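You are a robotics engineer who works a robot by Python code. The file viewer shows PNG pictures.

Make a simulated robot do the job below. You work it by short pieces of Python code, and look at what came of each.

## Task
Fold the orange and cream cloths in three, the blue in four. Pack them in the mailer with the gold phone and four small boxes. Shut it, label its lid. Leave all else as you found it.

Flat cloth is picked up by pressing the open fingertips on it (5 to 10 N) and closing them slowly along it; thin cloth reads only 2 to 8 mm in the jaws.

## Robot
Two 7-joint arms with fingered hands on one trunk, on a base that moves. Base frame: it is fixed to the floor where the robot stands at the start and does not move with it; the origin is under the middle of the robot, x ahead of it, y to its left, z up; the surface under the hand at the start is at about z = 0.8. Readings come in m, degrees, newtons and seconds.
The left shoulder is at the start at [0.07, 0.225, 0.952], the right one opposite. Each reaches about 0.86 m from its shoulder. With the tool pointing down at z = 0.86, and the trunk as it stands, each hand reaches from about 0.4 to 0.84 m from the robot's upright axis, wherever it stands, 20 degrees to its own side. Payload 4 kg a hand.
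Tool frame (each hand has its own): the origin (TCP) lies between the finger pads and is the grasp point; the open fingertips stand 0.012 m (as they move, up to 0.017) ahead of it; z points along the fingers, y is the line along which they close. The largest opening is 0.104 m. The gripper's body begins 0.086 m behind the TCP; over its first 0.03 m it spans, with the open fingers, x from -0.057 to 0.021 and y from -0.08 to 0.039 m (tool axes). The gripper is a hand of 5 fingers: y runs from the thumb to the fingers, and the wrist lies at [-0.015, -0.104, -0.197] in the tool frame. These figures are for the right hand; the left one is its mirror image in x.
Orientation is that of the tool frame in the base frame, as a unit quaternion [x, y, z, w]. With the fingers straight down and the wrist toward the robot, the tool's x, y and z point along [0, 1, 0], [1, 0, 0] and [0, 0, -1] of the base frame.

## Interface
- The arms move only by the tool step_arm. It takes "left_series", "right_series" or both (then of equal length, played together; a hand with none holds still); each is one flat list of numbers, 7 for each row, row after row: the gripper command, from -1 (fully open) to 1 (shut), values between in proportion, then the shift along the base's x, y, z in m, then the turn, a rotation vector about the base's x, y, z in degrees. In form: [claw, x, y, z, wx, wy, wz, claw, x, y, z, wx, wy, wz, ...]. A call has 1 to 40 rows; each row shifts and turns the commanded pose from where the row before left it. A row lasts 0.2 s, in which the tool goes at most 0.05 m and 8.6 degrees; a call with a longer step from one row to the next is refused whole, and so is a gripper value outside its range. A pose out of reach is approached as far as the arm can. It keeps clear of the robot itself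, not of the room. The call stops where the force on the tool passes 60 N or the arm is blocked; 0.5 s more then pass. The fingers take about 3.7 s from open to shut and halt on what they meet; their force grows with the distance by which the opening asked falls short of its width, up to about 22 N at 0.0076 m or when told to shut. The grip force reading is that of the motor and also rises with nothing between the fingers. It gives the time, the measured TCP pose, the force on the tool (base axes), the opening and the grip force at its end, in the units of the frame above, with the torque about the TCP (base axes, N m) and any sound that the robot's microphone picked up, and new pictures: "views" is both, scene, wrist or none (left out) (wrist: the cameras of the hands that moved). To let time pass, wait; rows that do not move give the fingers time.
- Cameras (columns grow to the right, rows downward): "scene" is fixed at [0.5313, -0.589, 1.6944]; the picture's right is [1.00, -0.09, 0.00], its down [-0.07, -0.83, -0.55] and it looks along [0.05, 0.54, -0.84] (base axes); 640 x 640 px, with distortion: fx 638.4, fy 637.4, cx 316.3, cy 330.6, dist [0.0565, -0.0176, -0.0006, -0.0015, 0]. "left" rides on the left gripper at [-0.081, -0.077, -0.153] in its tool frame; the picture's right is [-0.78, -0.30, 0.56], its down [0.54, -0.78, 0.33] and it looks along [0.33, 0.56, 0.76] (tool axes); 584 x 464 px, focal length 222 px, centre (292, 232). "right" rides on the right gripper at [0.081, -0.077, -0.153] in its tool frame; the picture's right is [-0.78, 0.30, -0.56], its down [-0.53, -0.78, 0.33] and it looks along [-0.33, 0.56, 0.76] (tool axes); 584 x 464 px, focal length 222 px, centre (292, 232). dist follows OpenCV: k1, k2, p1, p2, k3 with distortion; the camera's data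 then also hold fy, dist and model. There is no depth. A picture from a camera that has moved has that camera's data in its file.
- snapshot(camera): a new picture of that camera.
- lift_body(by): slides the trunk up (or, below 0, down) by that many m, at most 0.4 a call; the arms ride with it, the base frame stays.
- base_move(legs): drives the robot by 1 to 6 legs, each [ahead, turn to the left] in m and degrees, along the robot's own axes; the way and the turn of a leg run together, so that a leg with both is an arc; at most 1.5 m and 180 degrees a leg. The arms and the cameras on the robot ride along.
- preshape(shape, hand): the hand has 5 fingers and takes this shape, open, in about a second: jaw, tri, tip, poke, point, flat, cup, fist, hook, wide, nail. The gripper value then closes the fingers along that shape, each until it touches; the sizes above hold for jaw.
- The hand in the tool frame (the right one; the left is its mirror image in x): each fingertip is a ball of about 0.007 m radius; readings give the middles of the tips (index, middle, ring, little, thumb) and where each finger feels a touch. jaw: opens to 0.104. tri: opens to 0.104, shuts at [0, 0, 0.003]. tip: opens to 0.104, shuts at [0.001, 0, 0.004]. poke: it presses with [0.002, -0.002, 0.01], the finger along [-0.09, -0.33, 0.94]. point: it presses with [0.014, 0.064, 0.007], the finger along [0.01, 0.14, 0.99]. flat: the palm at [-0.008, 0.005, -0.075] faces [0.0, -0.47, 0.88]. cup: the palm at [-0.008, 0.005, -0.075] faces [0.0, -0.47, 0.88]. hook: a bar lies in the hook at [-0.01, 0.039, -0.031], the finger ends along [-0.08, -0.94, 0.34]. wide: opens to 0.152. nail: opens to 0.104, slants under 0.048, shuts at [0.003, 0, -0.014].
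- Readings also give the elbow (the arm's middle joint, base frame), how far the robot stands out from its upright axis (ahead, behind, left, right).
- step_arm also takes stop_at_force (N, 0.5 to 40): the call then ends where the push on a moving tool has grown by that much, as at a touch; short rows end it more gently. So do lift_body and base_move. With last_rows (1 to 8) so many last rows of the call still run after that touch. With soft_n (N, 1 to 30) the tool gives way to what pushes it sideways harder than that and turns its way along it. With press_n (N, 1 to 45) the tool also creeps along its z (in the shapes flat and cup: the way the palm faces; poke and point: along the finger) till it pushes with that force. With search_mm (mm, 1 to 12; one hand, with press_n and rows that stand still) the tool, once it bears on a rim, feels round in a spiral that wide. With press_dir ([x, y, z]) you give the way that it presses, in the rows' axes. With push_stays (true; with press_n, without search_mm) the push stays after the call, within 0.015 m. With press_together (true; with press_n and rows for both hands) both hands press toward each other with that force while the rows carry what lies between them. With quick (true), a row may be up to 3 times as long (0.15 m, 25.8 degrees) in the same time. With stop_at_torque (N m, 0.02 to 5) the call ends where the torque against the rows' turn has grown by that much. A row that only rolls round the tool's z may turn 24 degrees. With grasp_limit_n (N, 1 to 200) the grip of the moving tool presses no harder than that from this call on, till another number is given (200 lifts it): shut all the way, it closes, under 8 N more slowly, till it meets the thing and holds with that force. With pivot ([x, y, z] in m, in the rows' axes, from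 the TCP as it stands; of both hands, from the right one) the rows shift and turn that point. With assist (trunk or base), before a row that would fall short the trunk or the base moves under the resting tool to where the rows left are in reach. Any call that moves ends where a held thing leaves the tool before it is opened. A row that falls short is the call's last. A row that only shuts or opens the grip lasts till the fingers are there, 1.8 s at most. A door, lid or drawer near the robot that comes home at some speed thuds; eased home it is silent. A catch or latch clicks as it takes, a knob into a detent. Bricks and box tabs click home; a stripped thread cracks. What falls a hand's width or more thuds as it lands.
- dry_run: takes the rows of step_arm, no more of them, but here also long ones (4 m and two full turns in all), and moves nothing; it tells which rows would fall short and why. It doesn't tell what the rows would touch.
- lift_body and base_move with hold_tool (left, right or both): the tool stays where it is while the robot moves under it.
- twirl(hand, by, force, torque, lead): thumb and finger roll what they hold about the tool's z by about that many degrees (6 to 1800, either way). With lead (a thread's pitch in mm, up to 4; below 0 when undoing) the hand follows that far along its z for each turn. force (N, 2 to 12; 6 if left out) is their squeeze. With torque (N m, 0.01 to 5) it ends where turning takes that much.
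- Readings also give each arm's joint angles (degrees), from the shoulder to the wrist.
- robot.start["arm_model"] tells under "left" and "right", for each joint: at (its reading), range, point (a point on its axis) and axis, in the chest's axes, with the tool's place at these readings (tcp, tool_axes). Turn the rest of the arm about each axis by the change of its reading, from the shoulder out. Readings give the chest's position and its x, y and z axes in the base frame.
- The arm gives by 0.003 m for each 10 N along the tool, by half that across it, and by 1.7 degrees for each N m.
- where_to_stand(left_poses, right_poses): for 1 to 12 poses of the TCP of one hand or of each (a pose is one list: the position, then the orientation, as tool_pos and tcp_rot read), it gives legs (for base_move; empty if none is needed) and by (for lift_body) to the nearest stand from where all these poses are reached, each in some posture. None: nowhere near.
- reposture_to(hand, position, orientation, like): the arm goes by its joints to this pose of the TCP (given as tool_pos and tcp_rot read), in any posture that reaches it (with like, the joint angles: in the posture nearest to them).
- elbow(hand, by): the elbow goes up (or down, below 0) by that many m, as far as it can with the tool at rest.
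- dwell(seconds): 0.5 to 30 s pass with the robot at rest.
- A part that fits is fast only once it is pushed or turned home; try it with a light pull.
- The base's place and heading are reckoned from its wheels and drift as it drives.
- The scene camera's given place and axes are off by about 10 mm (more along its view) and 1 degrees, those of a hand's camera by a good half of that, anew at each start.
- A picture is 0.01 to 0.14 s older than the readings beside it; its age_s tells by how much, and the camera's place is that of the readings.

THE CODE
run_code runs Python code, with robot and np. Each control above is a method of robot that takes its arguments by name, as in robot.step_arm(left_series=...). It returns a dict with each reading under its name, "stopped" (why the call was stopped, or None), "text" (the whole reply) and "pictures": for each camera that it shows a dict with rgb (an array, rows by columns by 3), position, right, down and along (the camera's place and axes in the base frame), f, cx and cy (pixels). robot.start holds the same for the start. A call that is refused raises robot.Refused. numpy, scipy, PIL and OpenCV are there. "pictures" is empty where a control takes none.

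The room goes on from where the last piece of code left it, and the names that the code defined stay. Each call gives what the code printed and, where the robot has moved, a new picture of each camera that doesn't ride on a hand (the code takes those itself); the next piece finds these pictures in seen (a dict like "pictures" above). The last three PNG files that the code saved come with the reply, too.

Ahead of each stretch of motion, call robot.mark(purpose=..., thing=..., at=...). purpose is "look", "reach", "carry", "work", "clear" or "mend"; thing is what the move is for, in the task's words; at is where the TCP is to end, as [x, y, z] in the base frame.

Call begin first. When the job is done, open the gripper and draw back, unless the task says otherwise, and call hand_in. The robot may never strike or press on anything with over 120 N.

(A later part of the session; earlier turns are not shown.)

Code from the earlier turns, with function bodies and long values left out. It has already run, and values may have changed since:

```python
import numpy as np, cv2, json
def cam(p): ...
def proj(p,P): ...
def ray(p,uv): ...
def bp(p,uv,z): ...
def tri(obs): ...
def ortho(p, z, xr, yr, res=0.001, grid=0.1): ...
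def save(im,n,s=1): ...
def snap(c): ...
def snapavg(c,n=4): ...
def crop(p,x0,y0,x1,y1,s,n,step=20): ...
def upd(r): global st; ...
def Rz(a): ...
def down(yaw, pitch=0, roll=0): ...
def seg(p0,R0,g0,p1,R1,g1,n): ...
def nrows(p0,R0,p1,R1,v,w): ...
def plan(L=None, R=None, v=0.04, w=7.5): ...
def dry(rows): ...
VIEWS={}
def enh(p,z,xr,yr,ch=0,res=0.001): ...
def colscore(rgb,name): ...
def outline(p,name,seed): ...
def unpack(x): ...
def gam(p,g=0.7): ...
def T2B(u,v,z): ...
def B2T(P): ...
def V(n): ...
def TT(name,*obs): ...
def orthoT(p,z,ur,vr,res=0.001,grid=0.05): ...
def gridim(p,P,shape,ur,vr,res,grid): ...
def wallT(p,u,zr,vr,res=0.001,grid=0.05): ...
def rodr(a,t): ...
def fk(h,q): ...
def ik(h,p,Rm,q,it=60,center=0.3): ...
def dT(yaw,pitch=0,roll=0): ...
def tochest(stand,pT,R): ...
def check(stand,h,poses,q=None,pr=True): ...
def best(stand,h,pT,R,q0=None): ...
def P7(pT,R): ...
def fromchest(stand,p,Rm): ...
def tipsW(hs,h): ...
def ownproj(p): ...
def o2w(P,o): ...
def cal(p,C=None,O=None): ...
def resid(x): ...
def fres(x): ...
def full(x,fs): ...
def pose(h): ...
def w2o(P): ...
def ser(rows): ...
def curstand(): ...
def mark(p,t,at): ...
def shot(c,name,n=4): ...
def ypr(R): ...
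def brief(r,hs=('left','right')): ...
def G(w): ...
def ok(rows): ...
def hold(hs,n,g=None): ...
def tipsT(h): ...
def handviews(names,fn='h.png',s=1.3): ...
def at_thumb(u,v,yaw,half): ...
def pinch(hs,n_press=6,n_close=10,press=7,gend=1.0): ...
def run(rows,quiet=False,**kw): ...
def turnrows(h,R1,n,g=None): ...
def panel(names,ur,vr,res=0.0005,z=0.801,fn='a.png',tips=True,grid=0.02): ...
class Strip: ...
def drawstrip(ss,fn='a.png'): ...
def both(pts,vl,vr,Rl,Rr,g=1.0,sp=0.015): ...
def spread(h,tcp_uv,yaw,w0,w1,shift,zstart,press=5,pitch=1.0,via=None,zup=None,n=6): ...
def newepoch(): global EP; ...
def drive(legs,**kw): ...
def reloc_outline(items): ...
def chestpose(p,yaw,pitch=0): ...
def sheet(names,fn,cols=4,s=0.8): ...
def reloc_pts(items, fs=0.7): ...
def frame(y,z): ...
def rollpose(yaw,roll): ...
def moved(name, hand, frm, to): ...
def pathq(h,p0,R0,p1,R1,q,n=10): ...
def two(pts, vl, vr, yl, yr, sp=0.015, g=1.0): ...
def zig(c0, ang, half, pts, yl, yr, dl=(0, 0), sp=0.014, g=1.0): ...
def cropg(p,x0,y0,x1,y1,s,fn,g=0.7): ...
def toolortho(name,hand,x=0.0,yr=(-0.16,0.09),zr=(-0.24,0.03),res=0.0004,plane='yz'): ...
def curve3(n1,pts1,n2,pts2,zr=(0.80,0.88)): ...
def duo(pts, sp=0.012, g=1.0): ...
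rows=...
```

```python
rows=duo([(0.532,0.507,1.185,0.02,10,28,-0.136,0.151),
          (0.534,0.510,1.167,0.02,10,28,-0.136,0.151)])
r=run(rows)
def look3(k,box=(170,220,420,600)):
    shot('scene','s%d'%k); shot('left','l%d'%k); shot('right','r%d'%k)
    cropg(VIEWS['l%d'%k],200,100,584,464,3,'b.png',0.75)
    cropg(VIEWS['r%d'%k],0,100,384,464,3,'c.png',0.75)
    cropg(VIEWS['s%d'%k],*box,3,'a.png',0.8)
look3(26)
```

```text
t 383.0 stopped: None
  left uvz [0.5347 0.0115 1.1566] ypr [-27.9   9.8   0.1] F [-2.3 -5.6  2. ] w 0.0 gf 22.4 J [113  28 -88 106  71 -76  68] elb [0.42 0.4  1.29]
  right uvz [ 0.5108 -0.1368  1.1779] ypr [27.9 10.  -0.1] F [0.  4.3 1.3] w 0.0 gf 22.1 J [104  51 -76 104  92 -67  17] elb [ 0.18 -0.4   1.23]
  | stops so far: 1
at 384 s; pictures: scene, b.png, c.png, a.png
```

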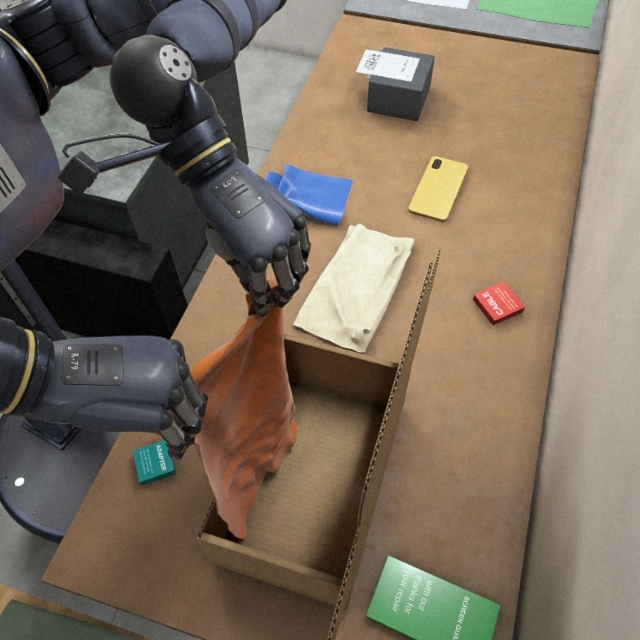

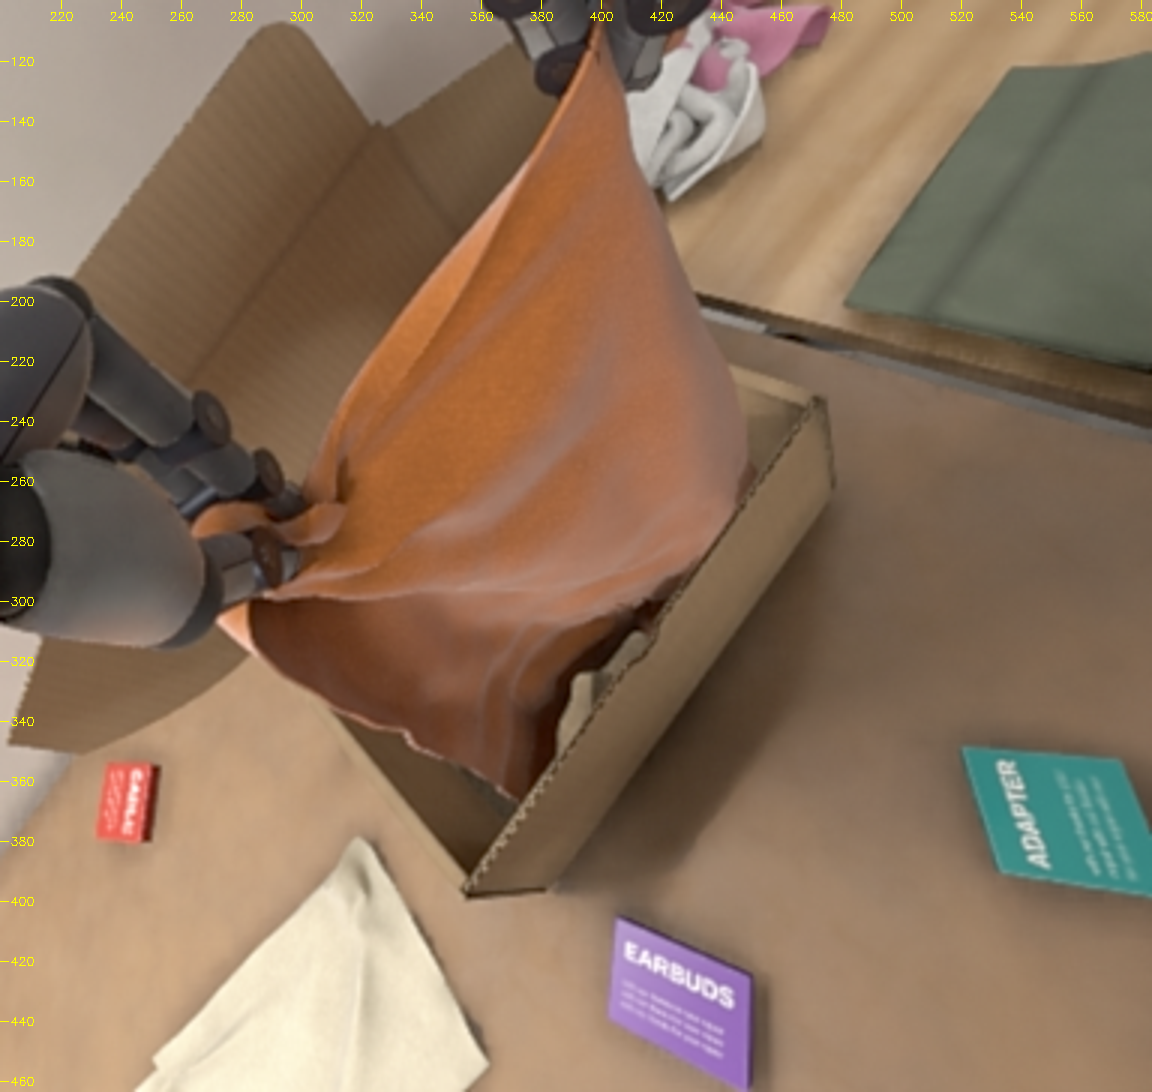

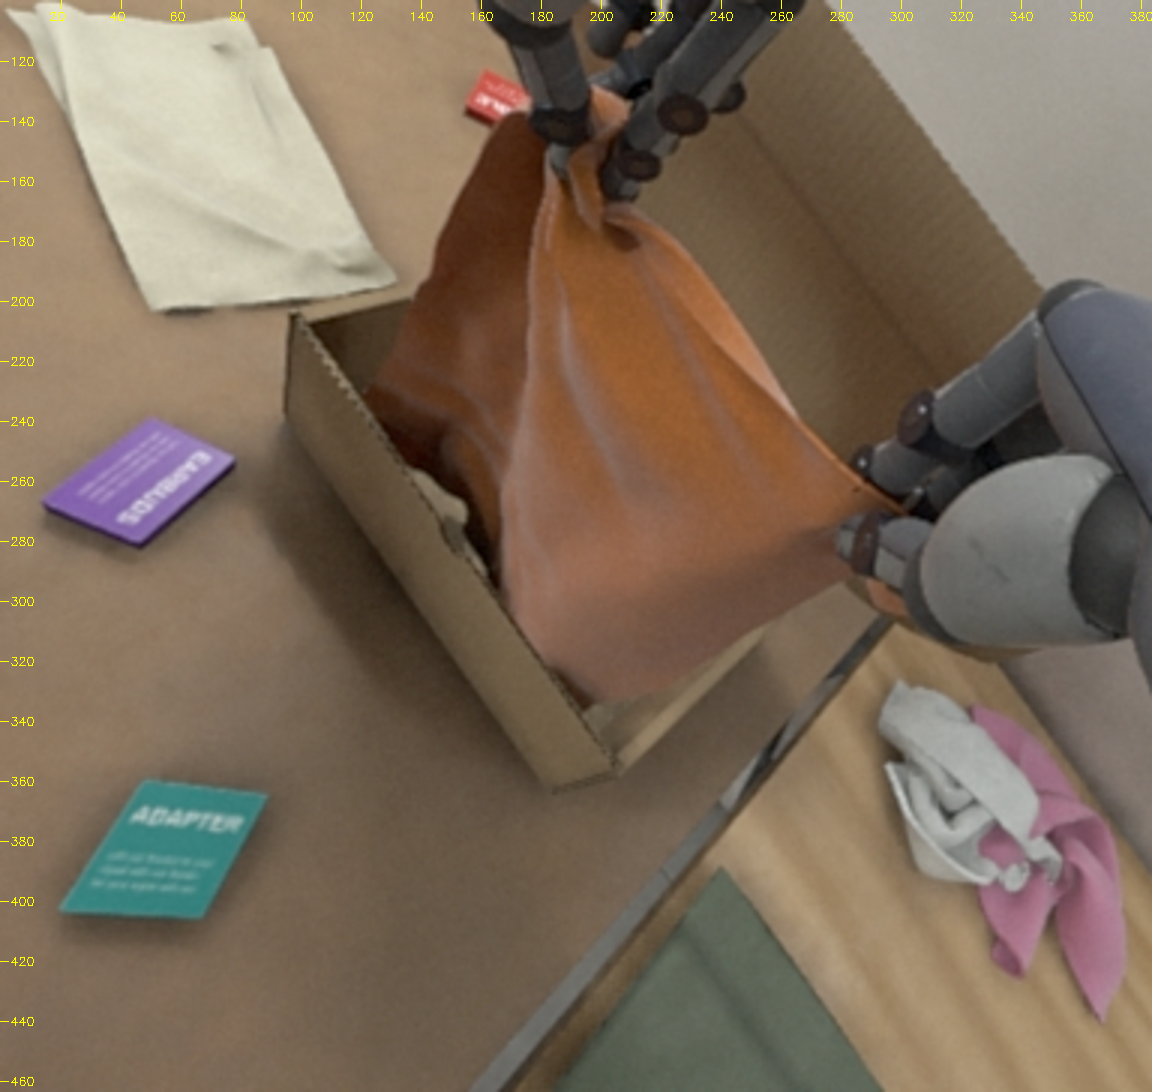

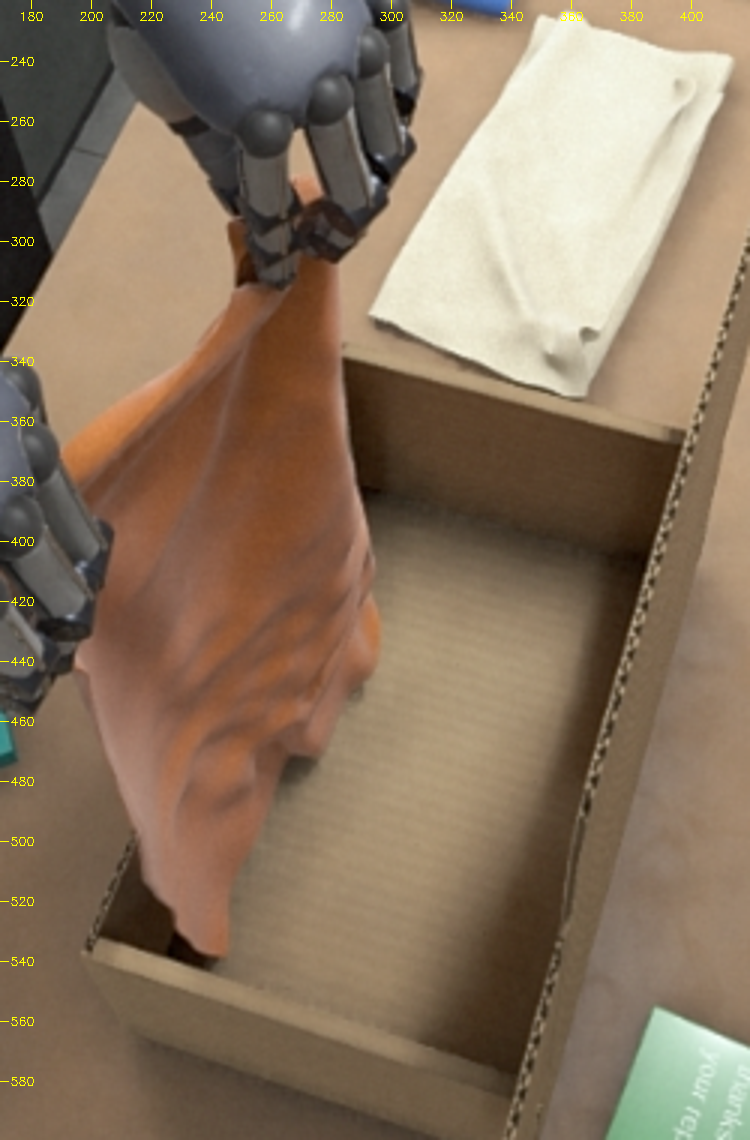

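```python
rows=duo([(0.555,0.535,1.14,0.018,14,28,-0.136,0.151,0.009),
          (0.600,0.592,1.103,0.016,26,27,-0.136,0.151,0.009)])
r=run(rows)
look3(27)
```

```text
t 386.8 stopped: None
  left uvz [0.5998 0.0153 1.0945] ypr [-27.   25.6   0.2] F [-1.9 -4.3 -0.5] w 0.0 gf 22.1 J [103  32 -95 111  40 -65  79] elb [0.43 0.42 1.24]
  right uvz [ 0.5916 -0.1363  1.1106] ypr [27.1 25.9  0. ] F [-1.7  1.9 -0.4] w 0.0 gf 22.4 J [ 89  51 -77 101  77 -41  16] elb [ 0.19 -0.4   1.18]
  | stops so far: 1
at 395 s; pictures: scene, b.png, c.png, a.png
```

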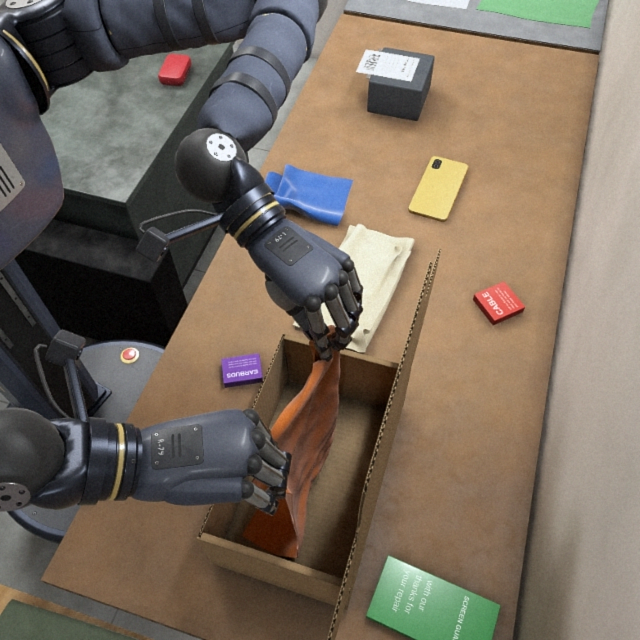

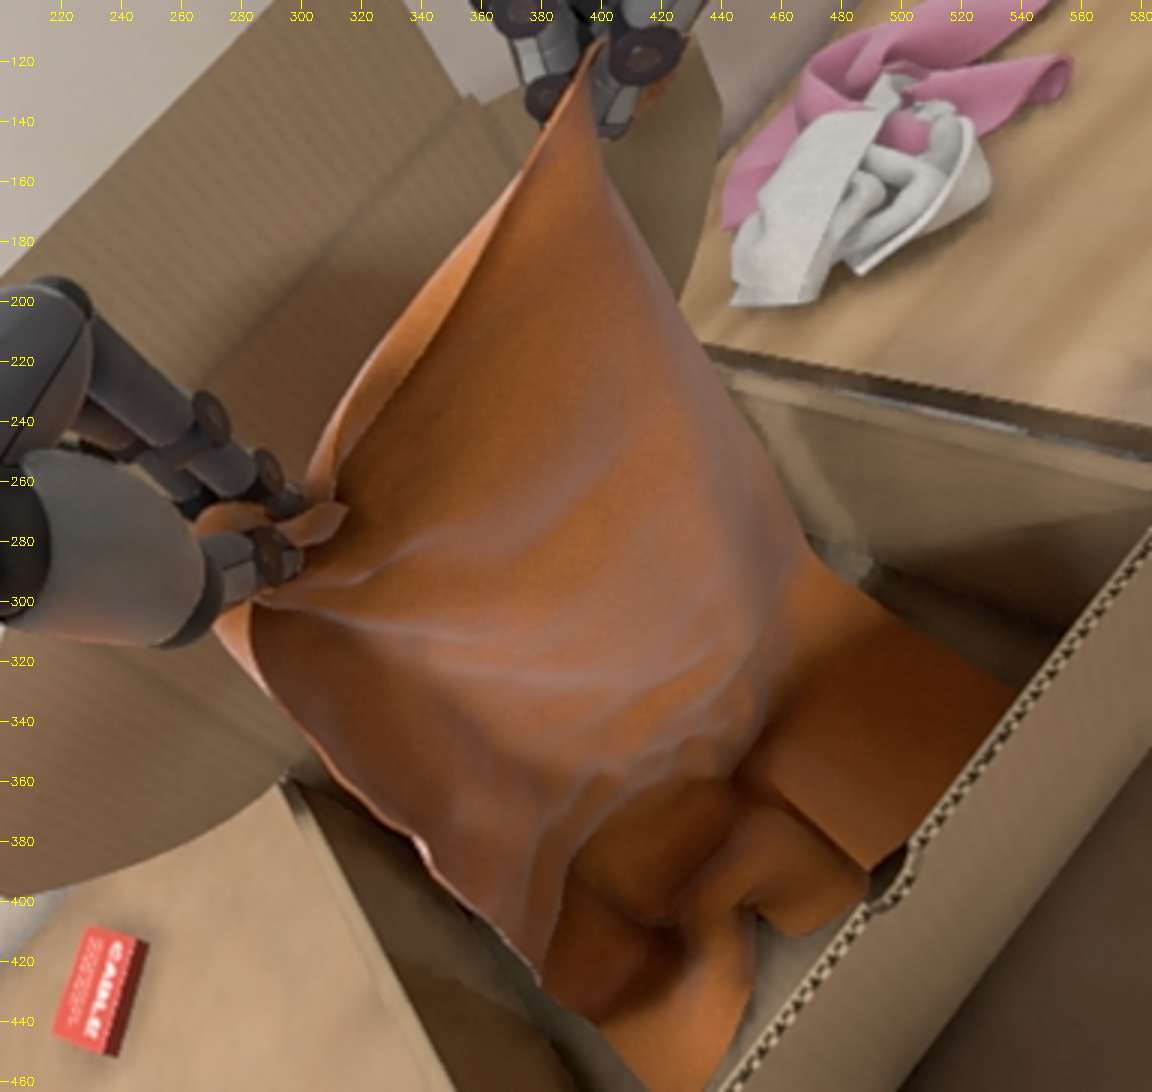

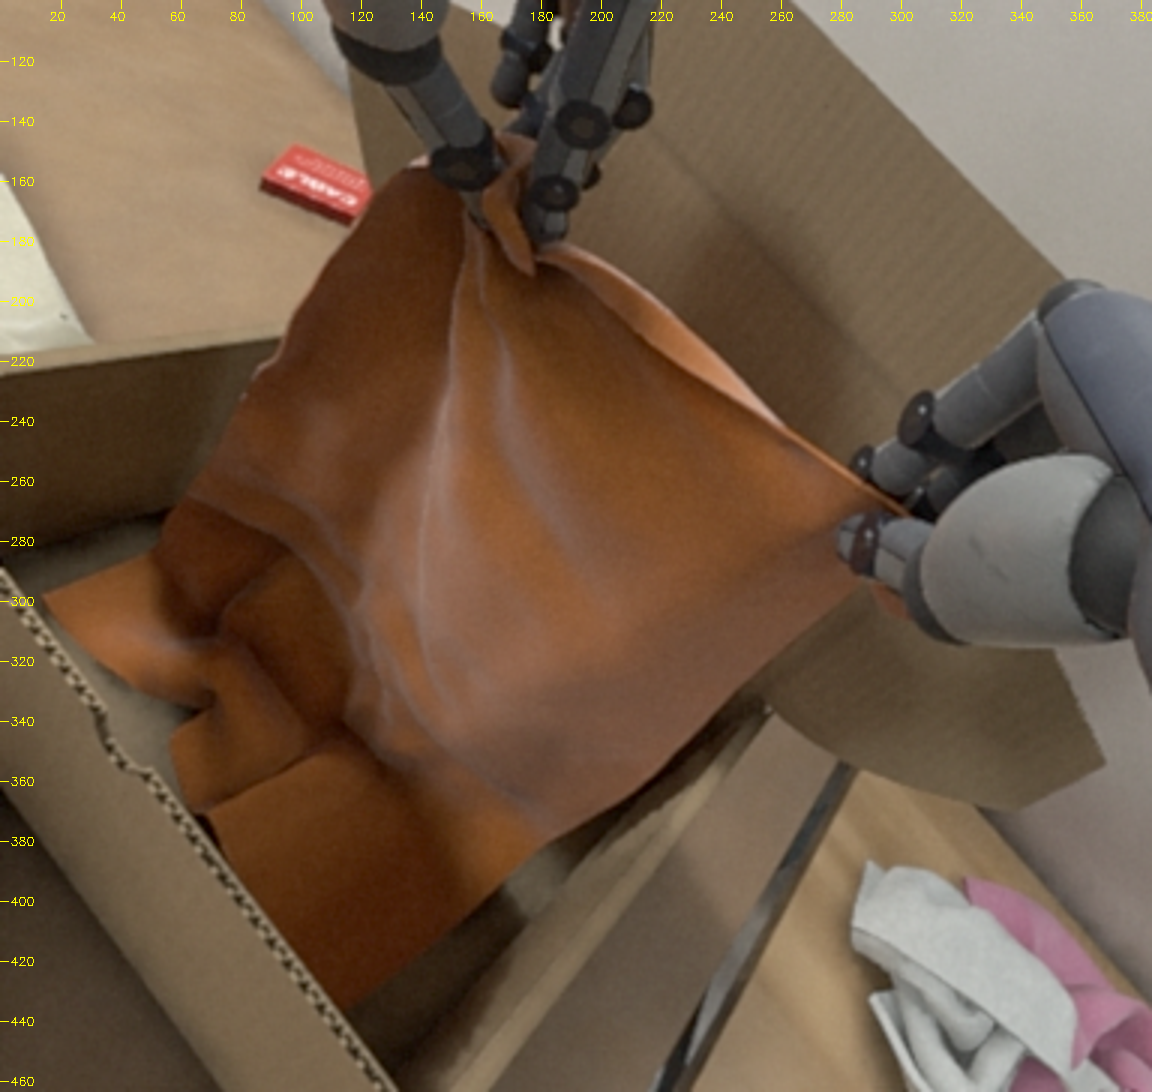

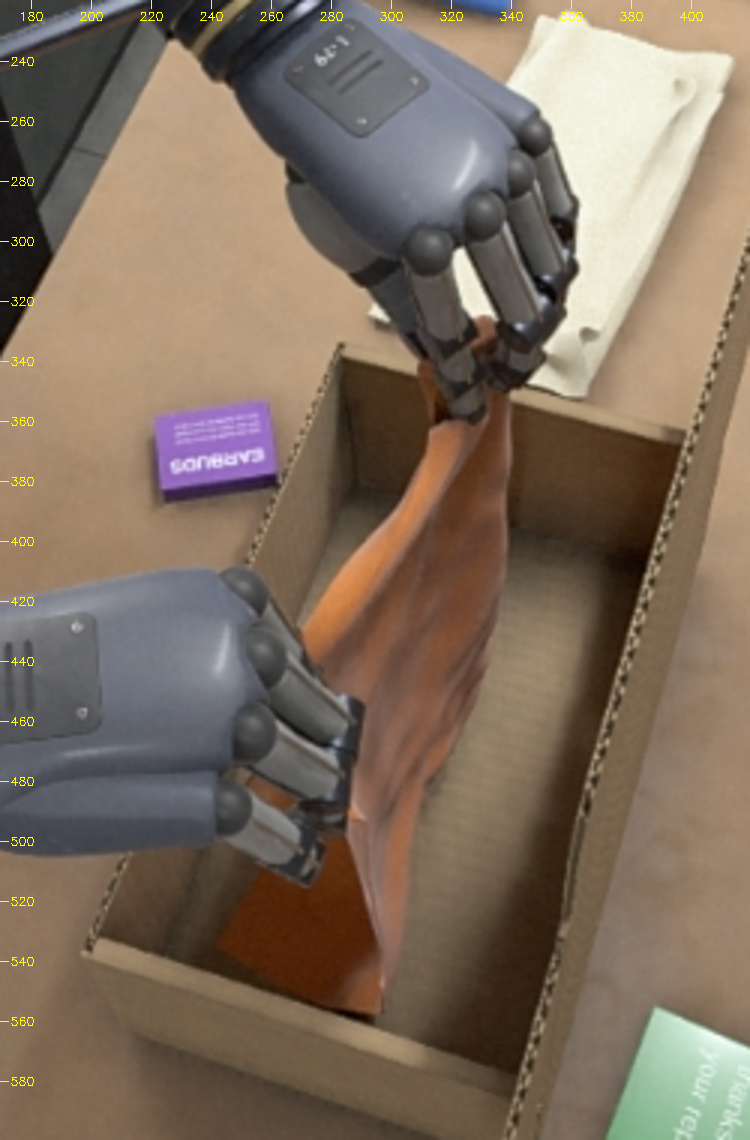

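```python
ims=[orthoT(V(n),0.808,(0.48,0.70),(-0.19,0.13),0.0007,0.05) for n in ('s27','l27','r27')]
ims=[(255*(np.clip(i,0,255)/255)**0.7).astype(np.uint8) for i in ims]
save(np.vstack(ims),'a.png',1.3)
TT('LL',('r27',(14,298)),('l27',(425,470)))
TT('pleat',('r27',(69,370)),('l27',(489,390)))
TT('kink',('r27',(71,332)),('l27',(451,402)))
TT('Rbend',('r27',(183,378)),('l27',(468,280)),('s27',(297,557)))
TT('Lbend',('r27',(50,284)),('l27',(398,441)))
print(B2T(bp(V('s27'),np.array([[242,534]]),0.807)[0]),B2T(bp(V('r27'),np.array([[14,298]]),0.807)[0]))
```

```text
LL [0.5374 0.0772 0.8127] [0.0005 0.0005]
pleat [ 0.5362 -0.0415  0.8145] [0.0001 0.0001]
kink [ 0.5554 -0.0006  0.8193] [0.0014 0.0014]
Rbend [ 0.6119 -0.1482  0.8442] [0.0012 0.0008 0.0004]
Lbend [0.5758 0.0847 0.803 ] [0.0001 0.0001]
[ 0.5268 -0.135   0.807 ] [0.5384 0.08   0.807 ]
at 395 s; pictures: a.png
```

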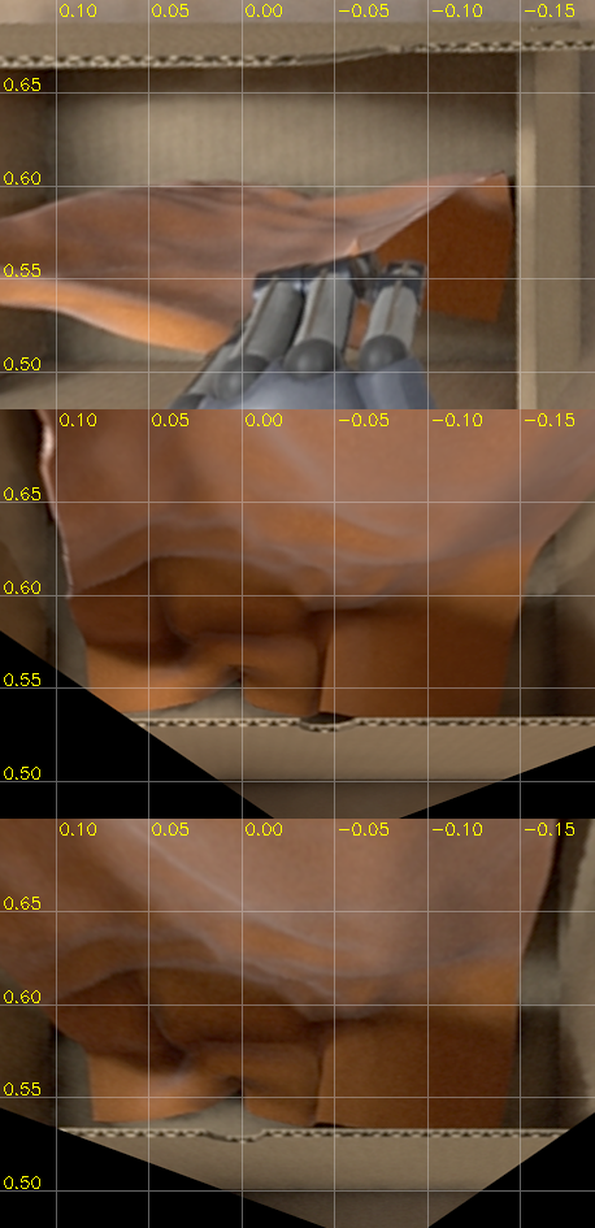

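```python
rows=duo([(0.646,0.642,1.052,0.012,42,26,-0.136,0.151,0.009)])
r=run(rows)
look3(28)
```

```text
t 401.0 stopped: None
  left uvz [0.6466 0.0144 1.0454] ypr [-26.   42.2  -0.1] F [-2.6 -2.3 -2.2] w 0.0 gf 22.4 J [ 89  34 -99 109   4 -60  94] elb [0.43 0.43 1.17]
  right uvz [ 0.6422 -0.1363  1.0581] ypr [26.3 41.9  0.3] F [-2.   1.3  1.6] w 0.0 gf 22.0 J [ 74  49 -75  96  56 -17  25] elb [ 0.19 -0.4   1.12]
  | stops so far: 1
at 402 s; pictures: scene, b.png, c.png, a.png
```

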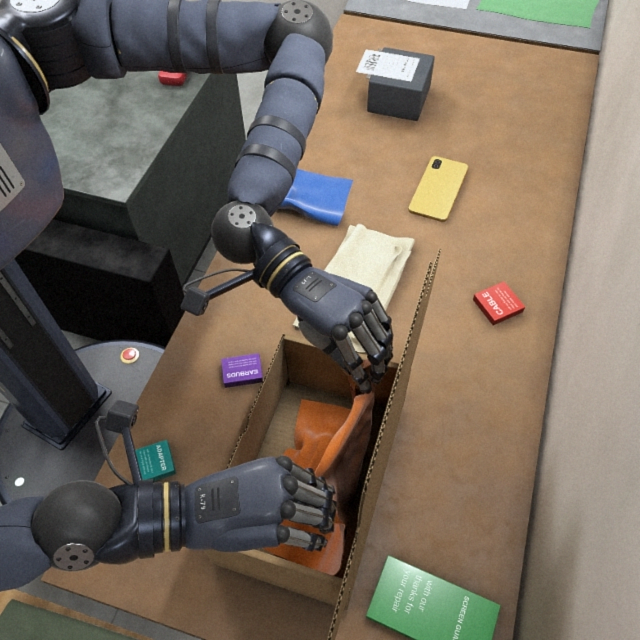

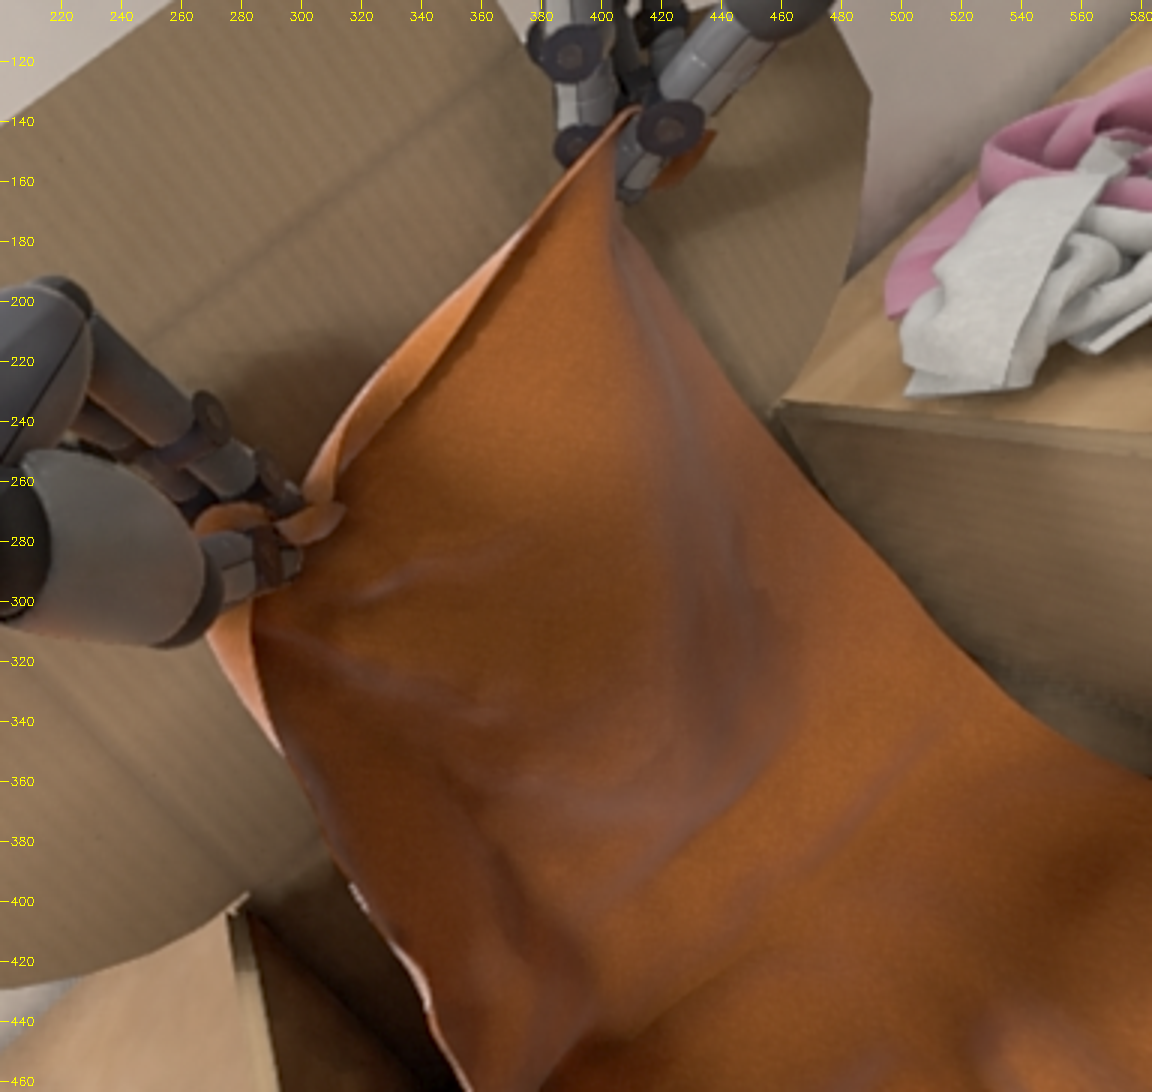

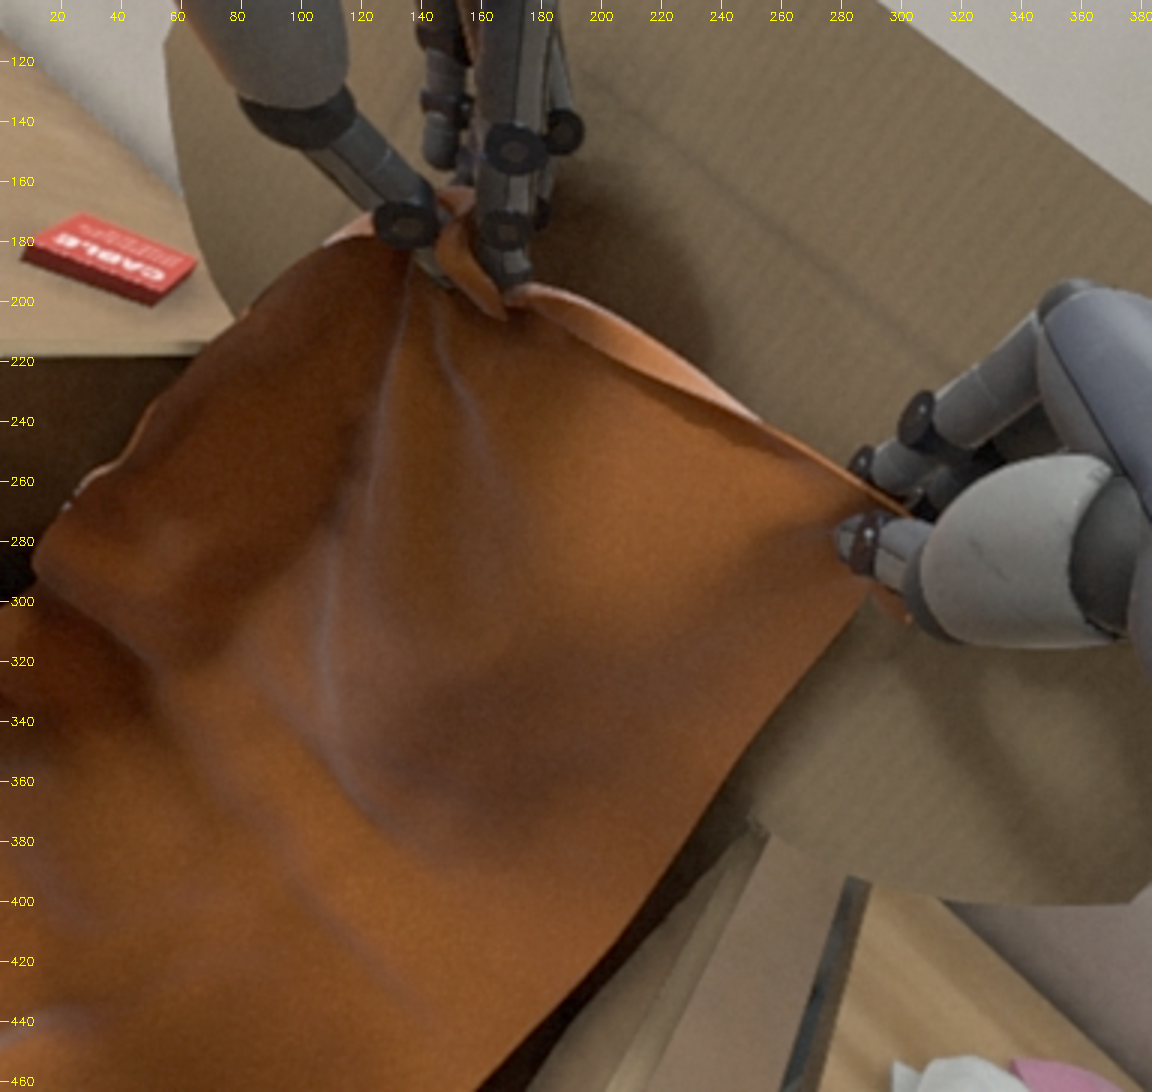

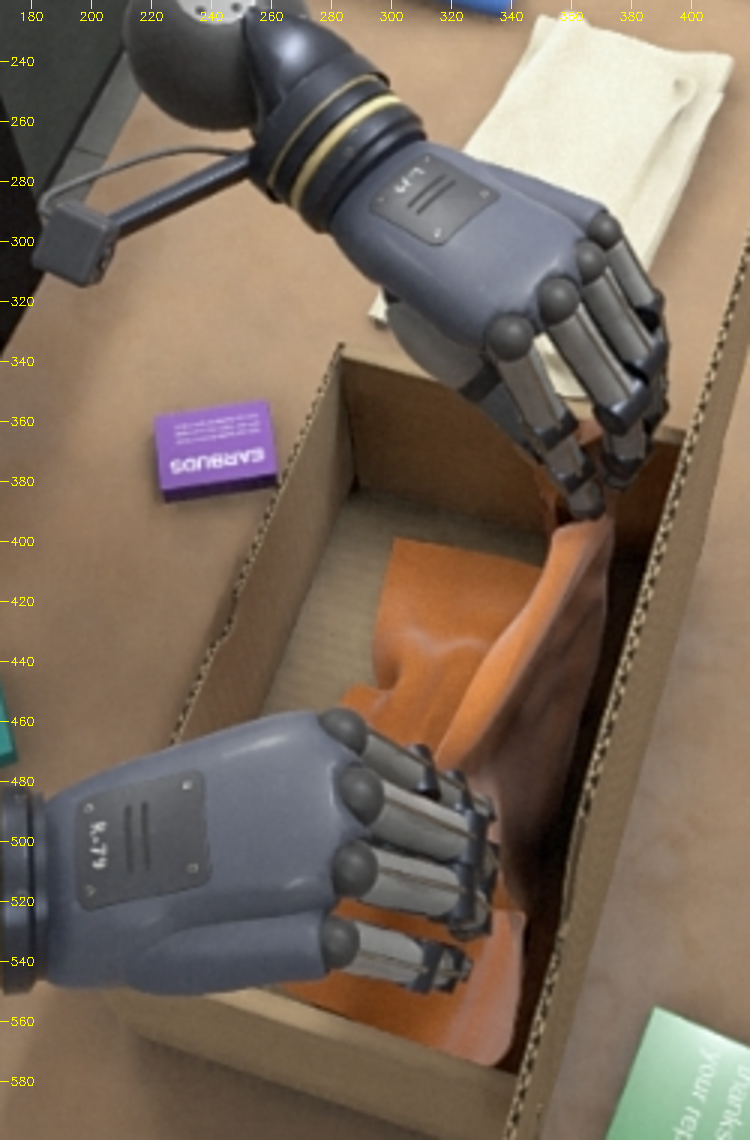

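```python
for uv,z in [((300,399),.81),((294,440),.815),((285,452),.81),((335,573),.82),((342,560),.84),((350,408),.81)]: print(uv,B2T(bp(V('s28'),np.array([uv]),z)[0]).round(3))
c=curve3('r28',[(160,462),(185,432),(205,412),(230,378),(255,342),(285,303)],'l28',[(583,358),(560,348),(535,332),(510,305),(480,272),(450,238),(425,200),(408,170)],(0.80,1.1))
c=curve3('r28',[(11,286),(22,268),(38,254),(50,235),(82,204),(105,183)],'l28',[(356,463),(343,437),(340,423),(317,395),(305,372),(290,345),(270,310)],(0.80,1.1))
```

```text
(300, 399) [0.536 0.08  0.81 ]
(294, 440) [0.55  0.012 0.815]
(285, 452) [ 0.543 -0.008  0.81 ]
(335, 573) [ 0.662 -0.147  0.82 ]
(342, 560) [ 0.667 -0.134  0.84 ]
(350, 408) [0.613 0.088 0.81 ]
(160, 462) [ 0.642 -0.157  0.811] px 0.1
(185, 432) [ 0.653 -0.157  0.846] px 0.1
(205, 412) [ 0.664 -0.161  0.868] px 0.3
(230, 378) [ 0.672 -0.158  0.914] px 0.3
(255, 342) [ 0.673 -0.153  0.967] px 0.2
(285, 303) [ 0.668 -0.15   1.024] px 0.3
(11, 286) [0.617 0.068 0.87 ] px 15.6
(22, 268) [0.618 0.068 0.894] px 0.2
(38, 254) [0.619 0.061 0.918] px 0.2
(50, 235) [0.616 0.055 0.947] px 0.2
(82, 204) [0.623 0.05  0.987] px 0.3
(105, 183) [0.627 0.045 1.016] px 0.3
at 402 s; pictures: none, as the robot has not moved
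```

```python
rows=duo([(0.600,0.592,1.012,0.012,24,27,-0.136,0.151,0.010),
          (0.527,0.521,0.962,0.012,0,29,-0.134,0.151,0.010)])
if ok(rows):
    r=run(rows)
    look3(29)
```

```text
t 405.4 stopped: None
  left uvz [0.5271 0.0163 0.9564] ypr [-29.1   0.3   0. ] F [-0.7 -2.9  0.3] w 0.0 gf 22.3 J [  96   27 -100  108   57  -67   74] elb [0.44 0.39 1.2 ]
  right uvz [ 0.5209 -0.1335  0.9691] ypr [28.9  0.3 -0.2] F [-0.6  2.2  0.8] w 0.0 gf 21.7 J [ 86  49 -87 105  77 -55  18] elb [ 0.2  -0.4   1.16]
  | stops so far: 1
at 406 s; pictures: scene, b.png, c.png, a.png
```

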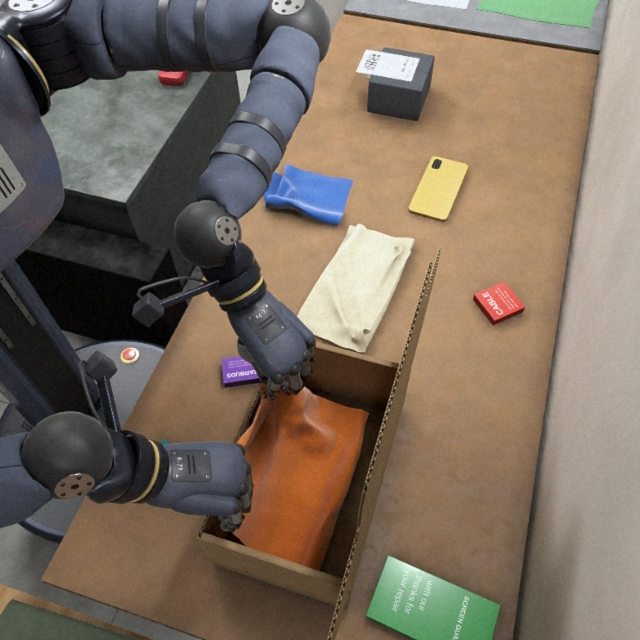

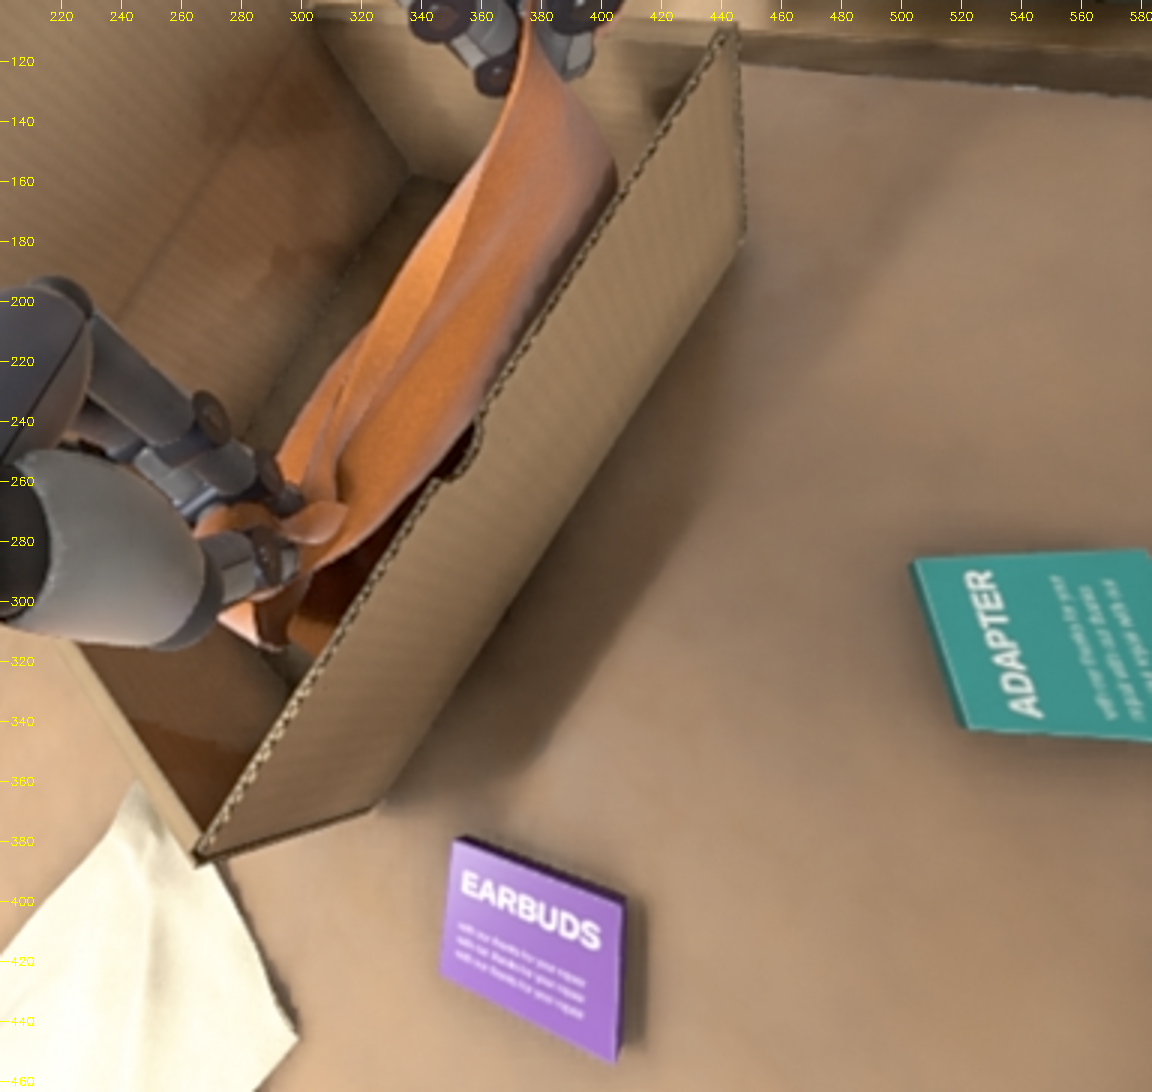

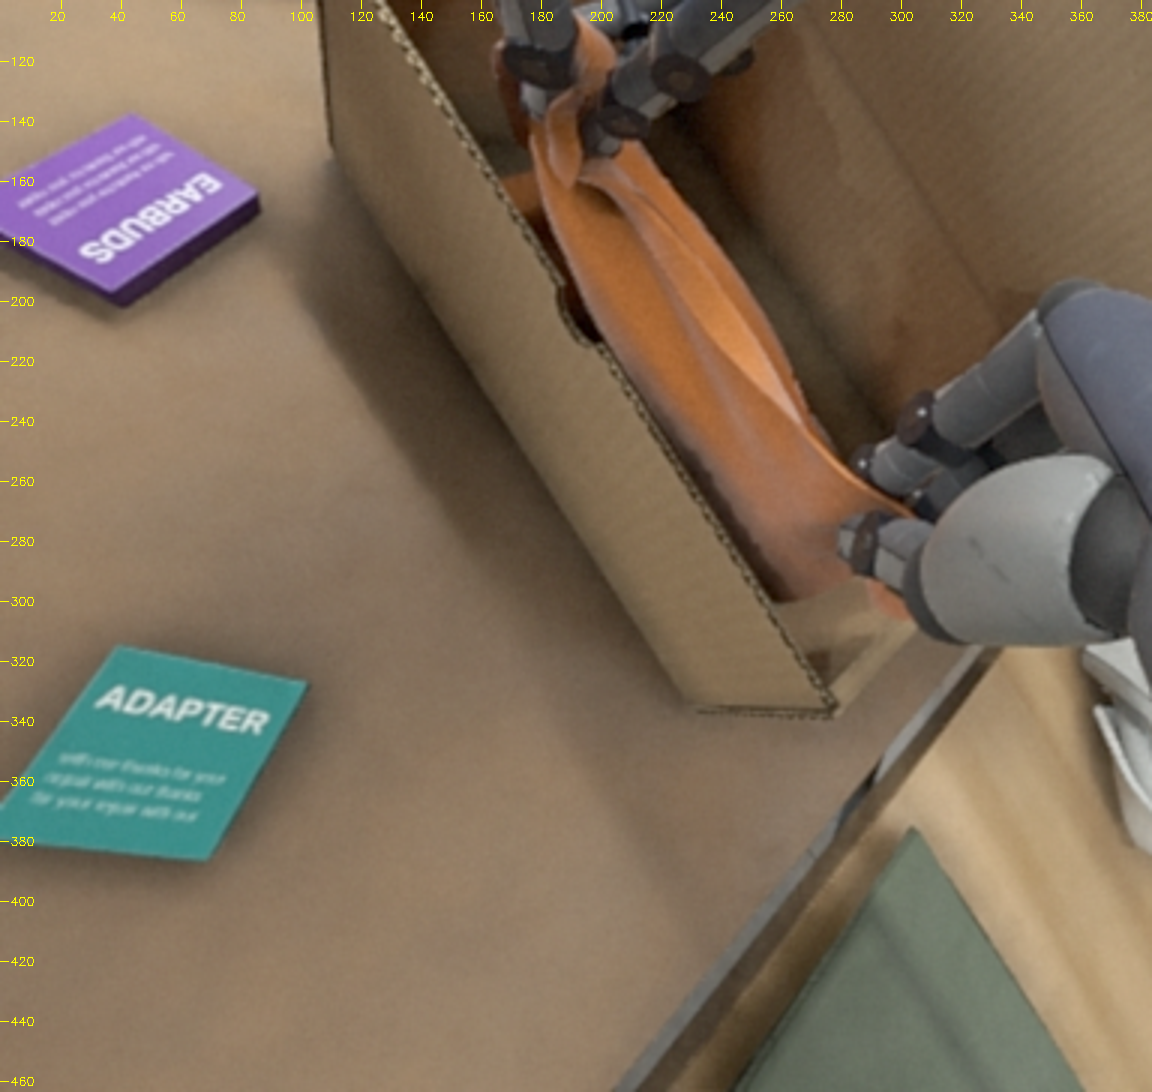

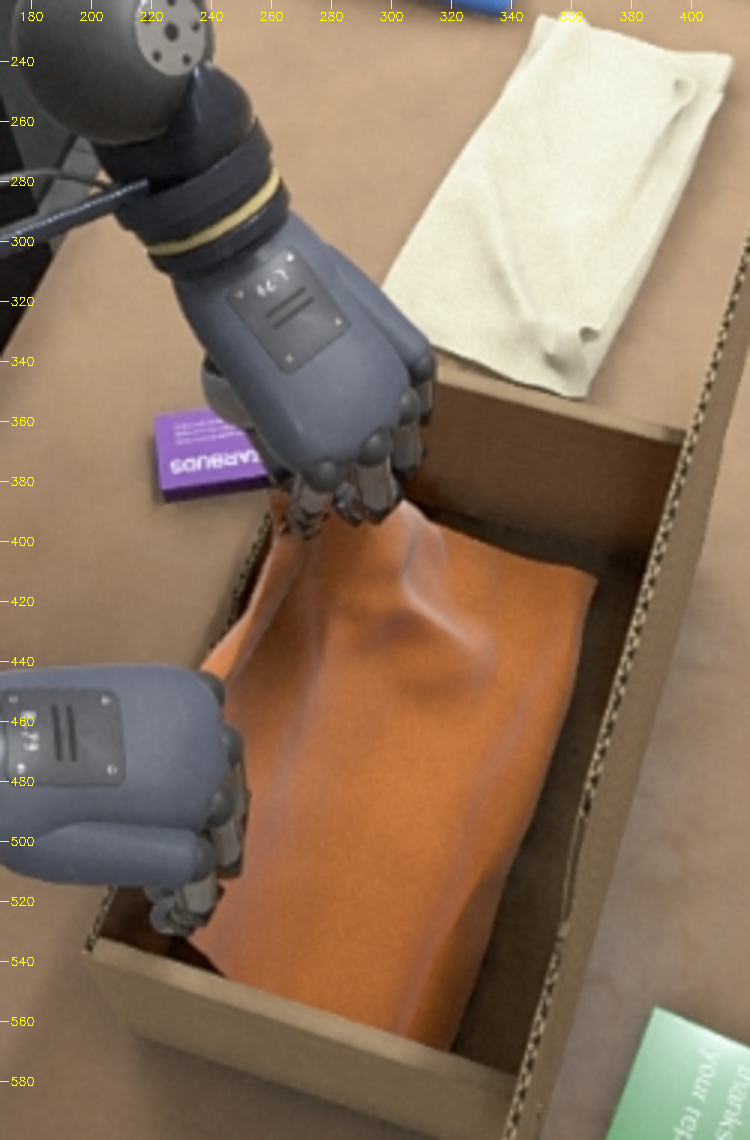

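```python
for uv,z in [((368,412),.815),((361,450),.815),((348,490),.815),((333,525),.815),((319,568),.815),((318,396),.83),((231,532),.88),((244,544),.86)]: print(uv,B2T(bp(V('s29'),np.array([uv]),z)[0]).round(3))
c=curve3('s29',[(231,532),(238,538),(244,544)],'r29',[(284,293),(275,297),(266,299),(257,300)],(0.82,0.96))
```

```text
(368, 412) [0.641 0.088 0.815]
(361, 450) [0.648 0.026 0.815]
(348, 490) [ 0.647 -0.036  0.815]
(333, 525) [ 0.641 -0.088  0.815]
(319, 568) [ 0.64  -0.147  0.815]
(318, 396) [0.564 0.083 0.83 ]
(231, 532) [ 0.528 -0.153  0.88 ]
(244, 544) [ 0.545 -0.157  0.86 ]
(231, 532) [ 0.527 -0.152  0.876] px 0.8
(238, 538) [ 0.541 -0.159  0.889] px 0.0
(244, 544) [ 0.55  -0.162  0.883] px 0.0
at 406 s; pictures: none, as the robot has not moved
```

```python
rows=duo([(0.526,0.521,0.936,0.012,-2,29,-0.133,0.151,0.008),
          (0.560,0.557,0.916,0.012,6,30,-0.127,0.151,0.008),
          (0.607,0.607,0.873,0.010,13,30,-0.121,0.151,0.008)])
if ok(rows):
    r=run(rows)
    look3(30)
```

```text
t 409.8 stopped: None
  left uvz [0.6068 0.0294 0.8675] ypr [-30.   12.9   0.1] F [-1.1 -2.4 -0.2] w 0.0 gf 22.0 J [  83   30 -105   99   28  -51   80] elb [0.43 0.41 1.13]
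  right uvz [ 0.6074 -0.1213  0.877 ] ypr [29.9 12.7  0.1] F [-1.4  0.8  0.7] w 0.0 gf 22.0 J [ 74  40 -88  87  71 -31  10] elb [ 0.23 -0.36  1.1 ]
  | stops so far: 1
at 410 s; pictures: scene, b.png, c.png, a.png
```

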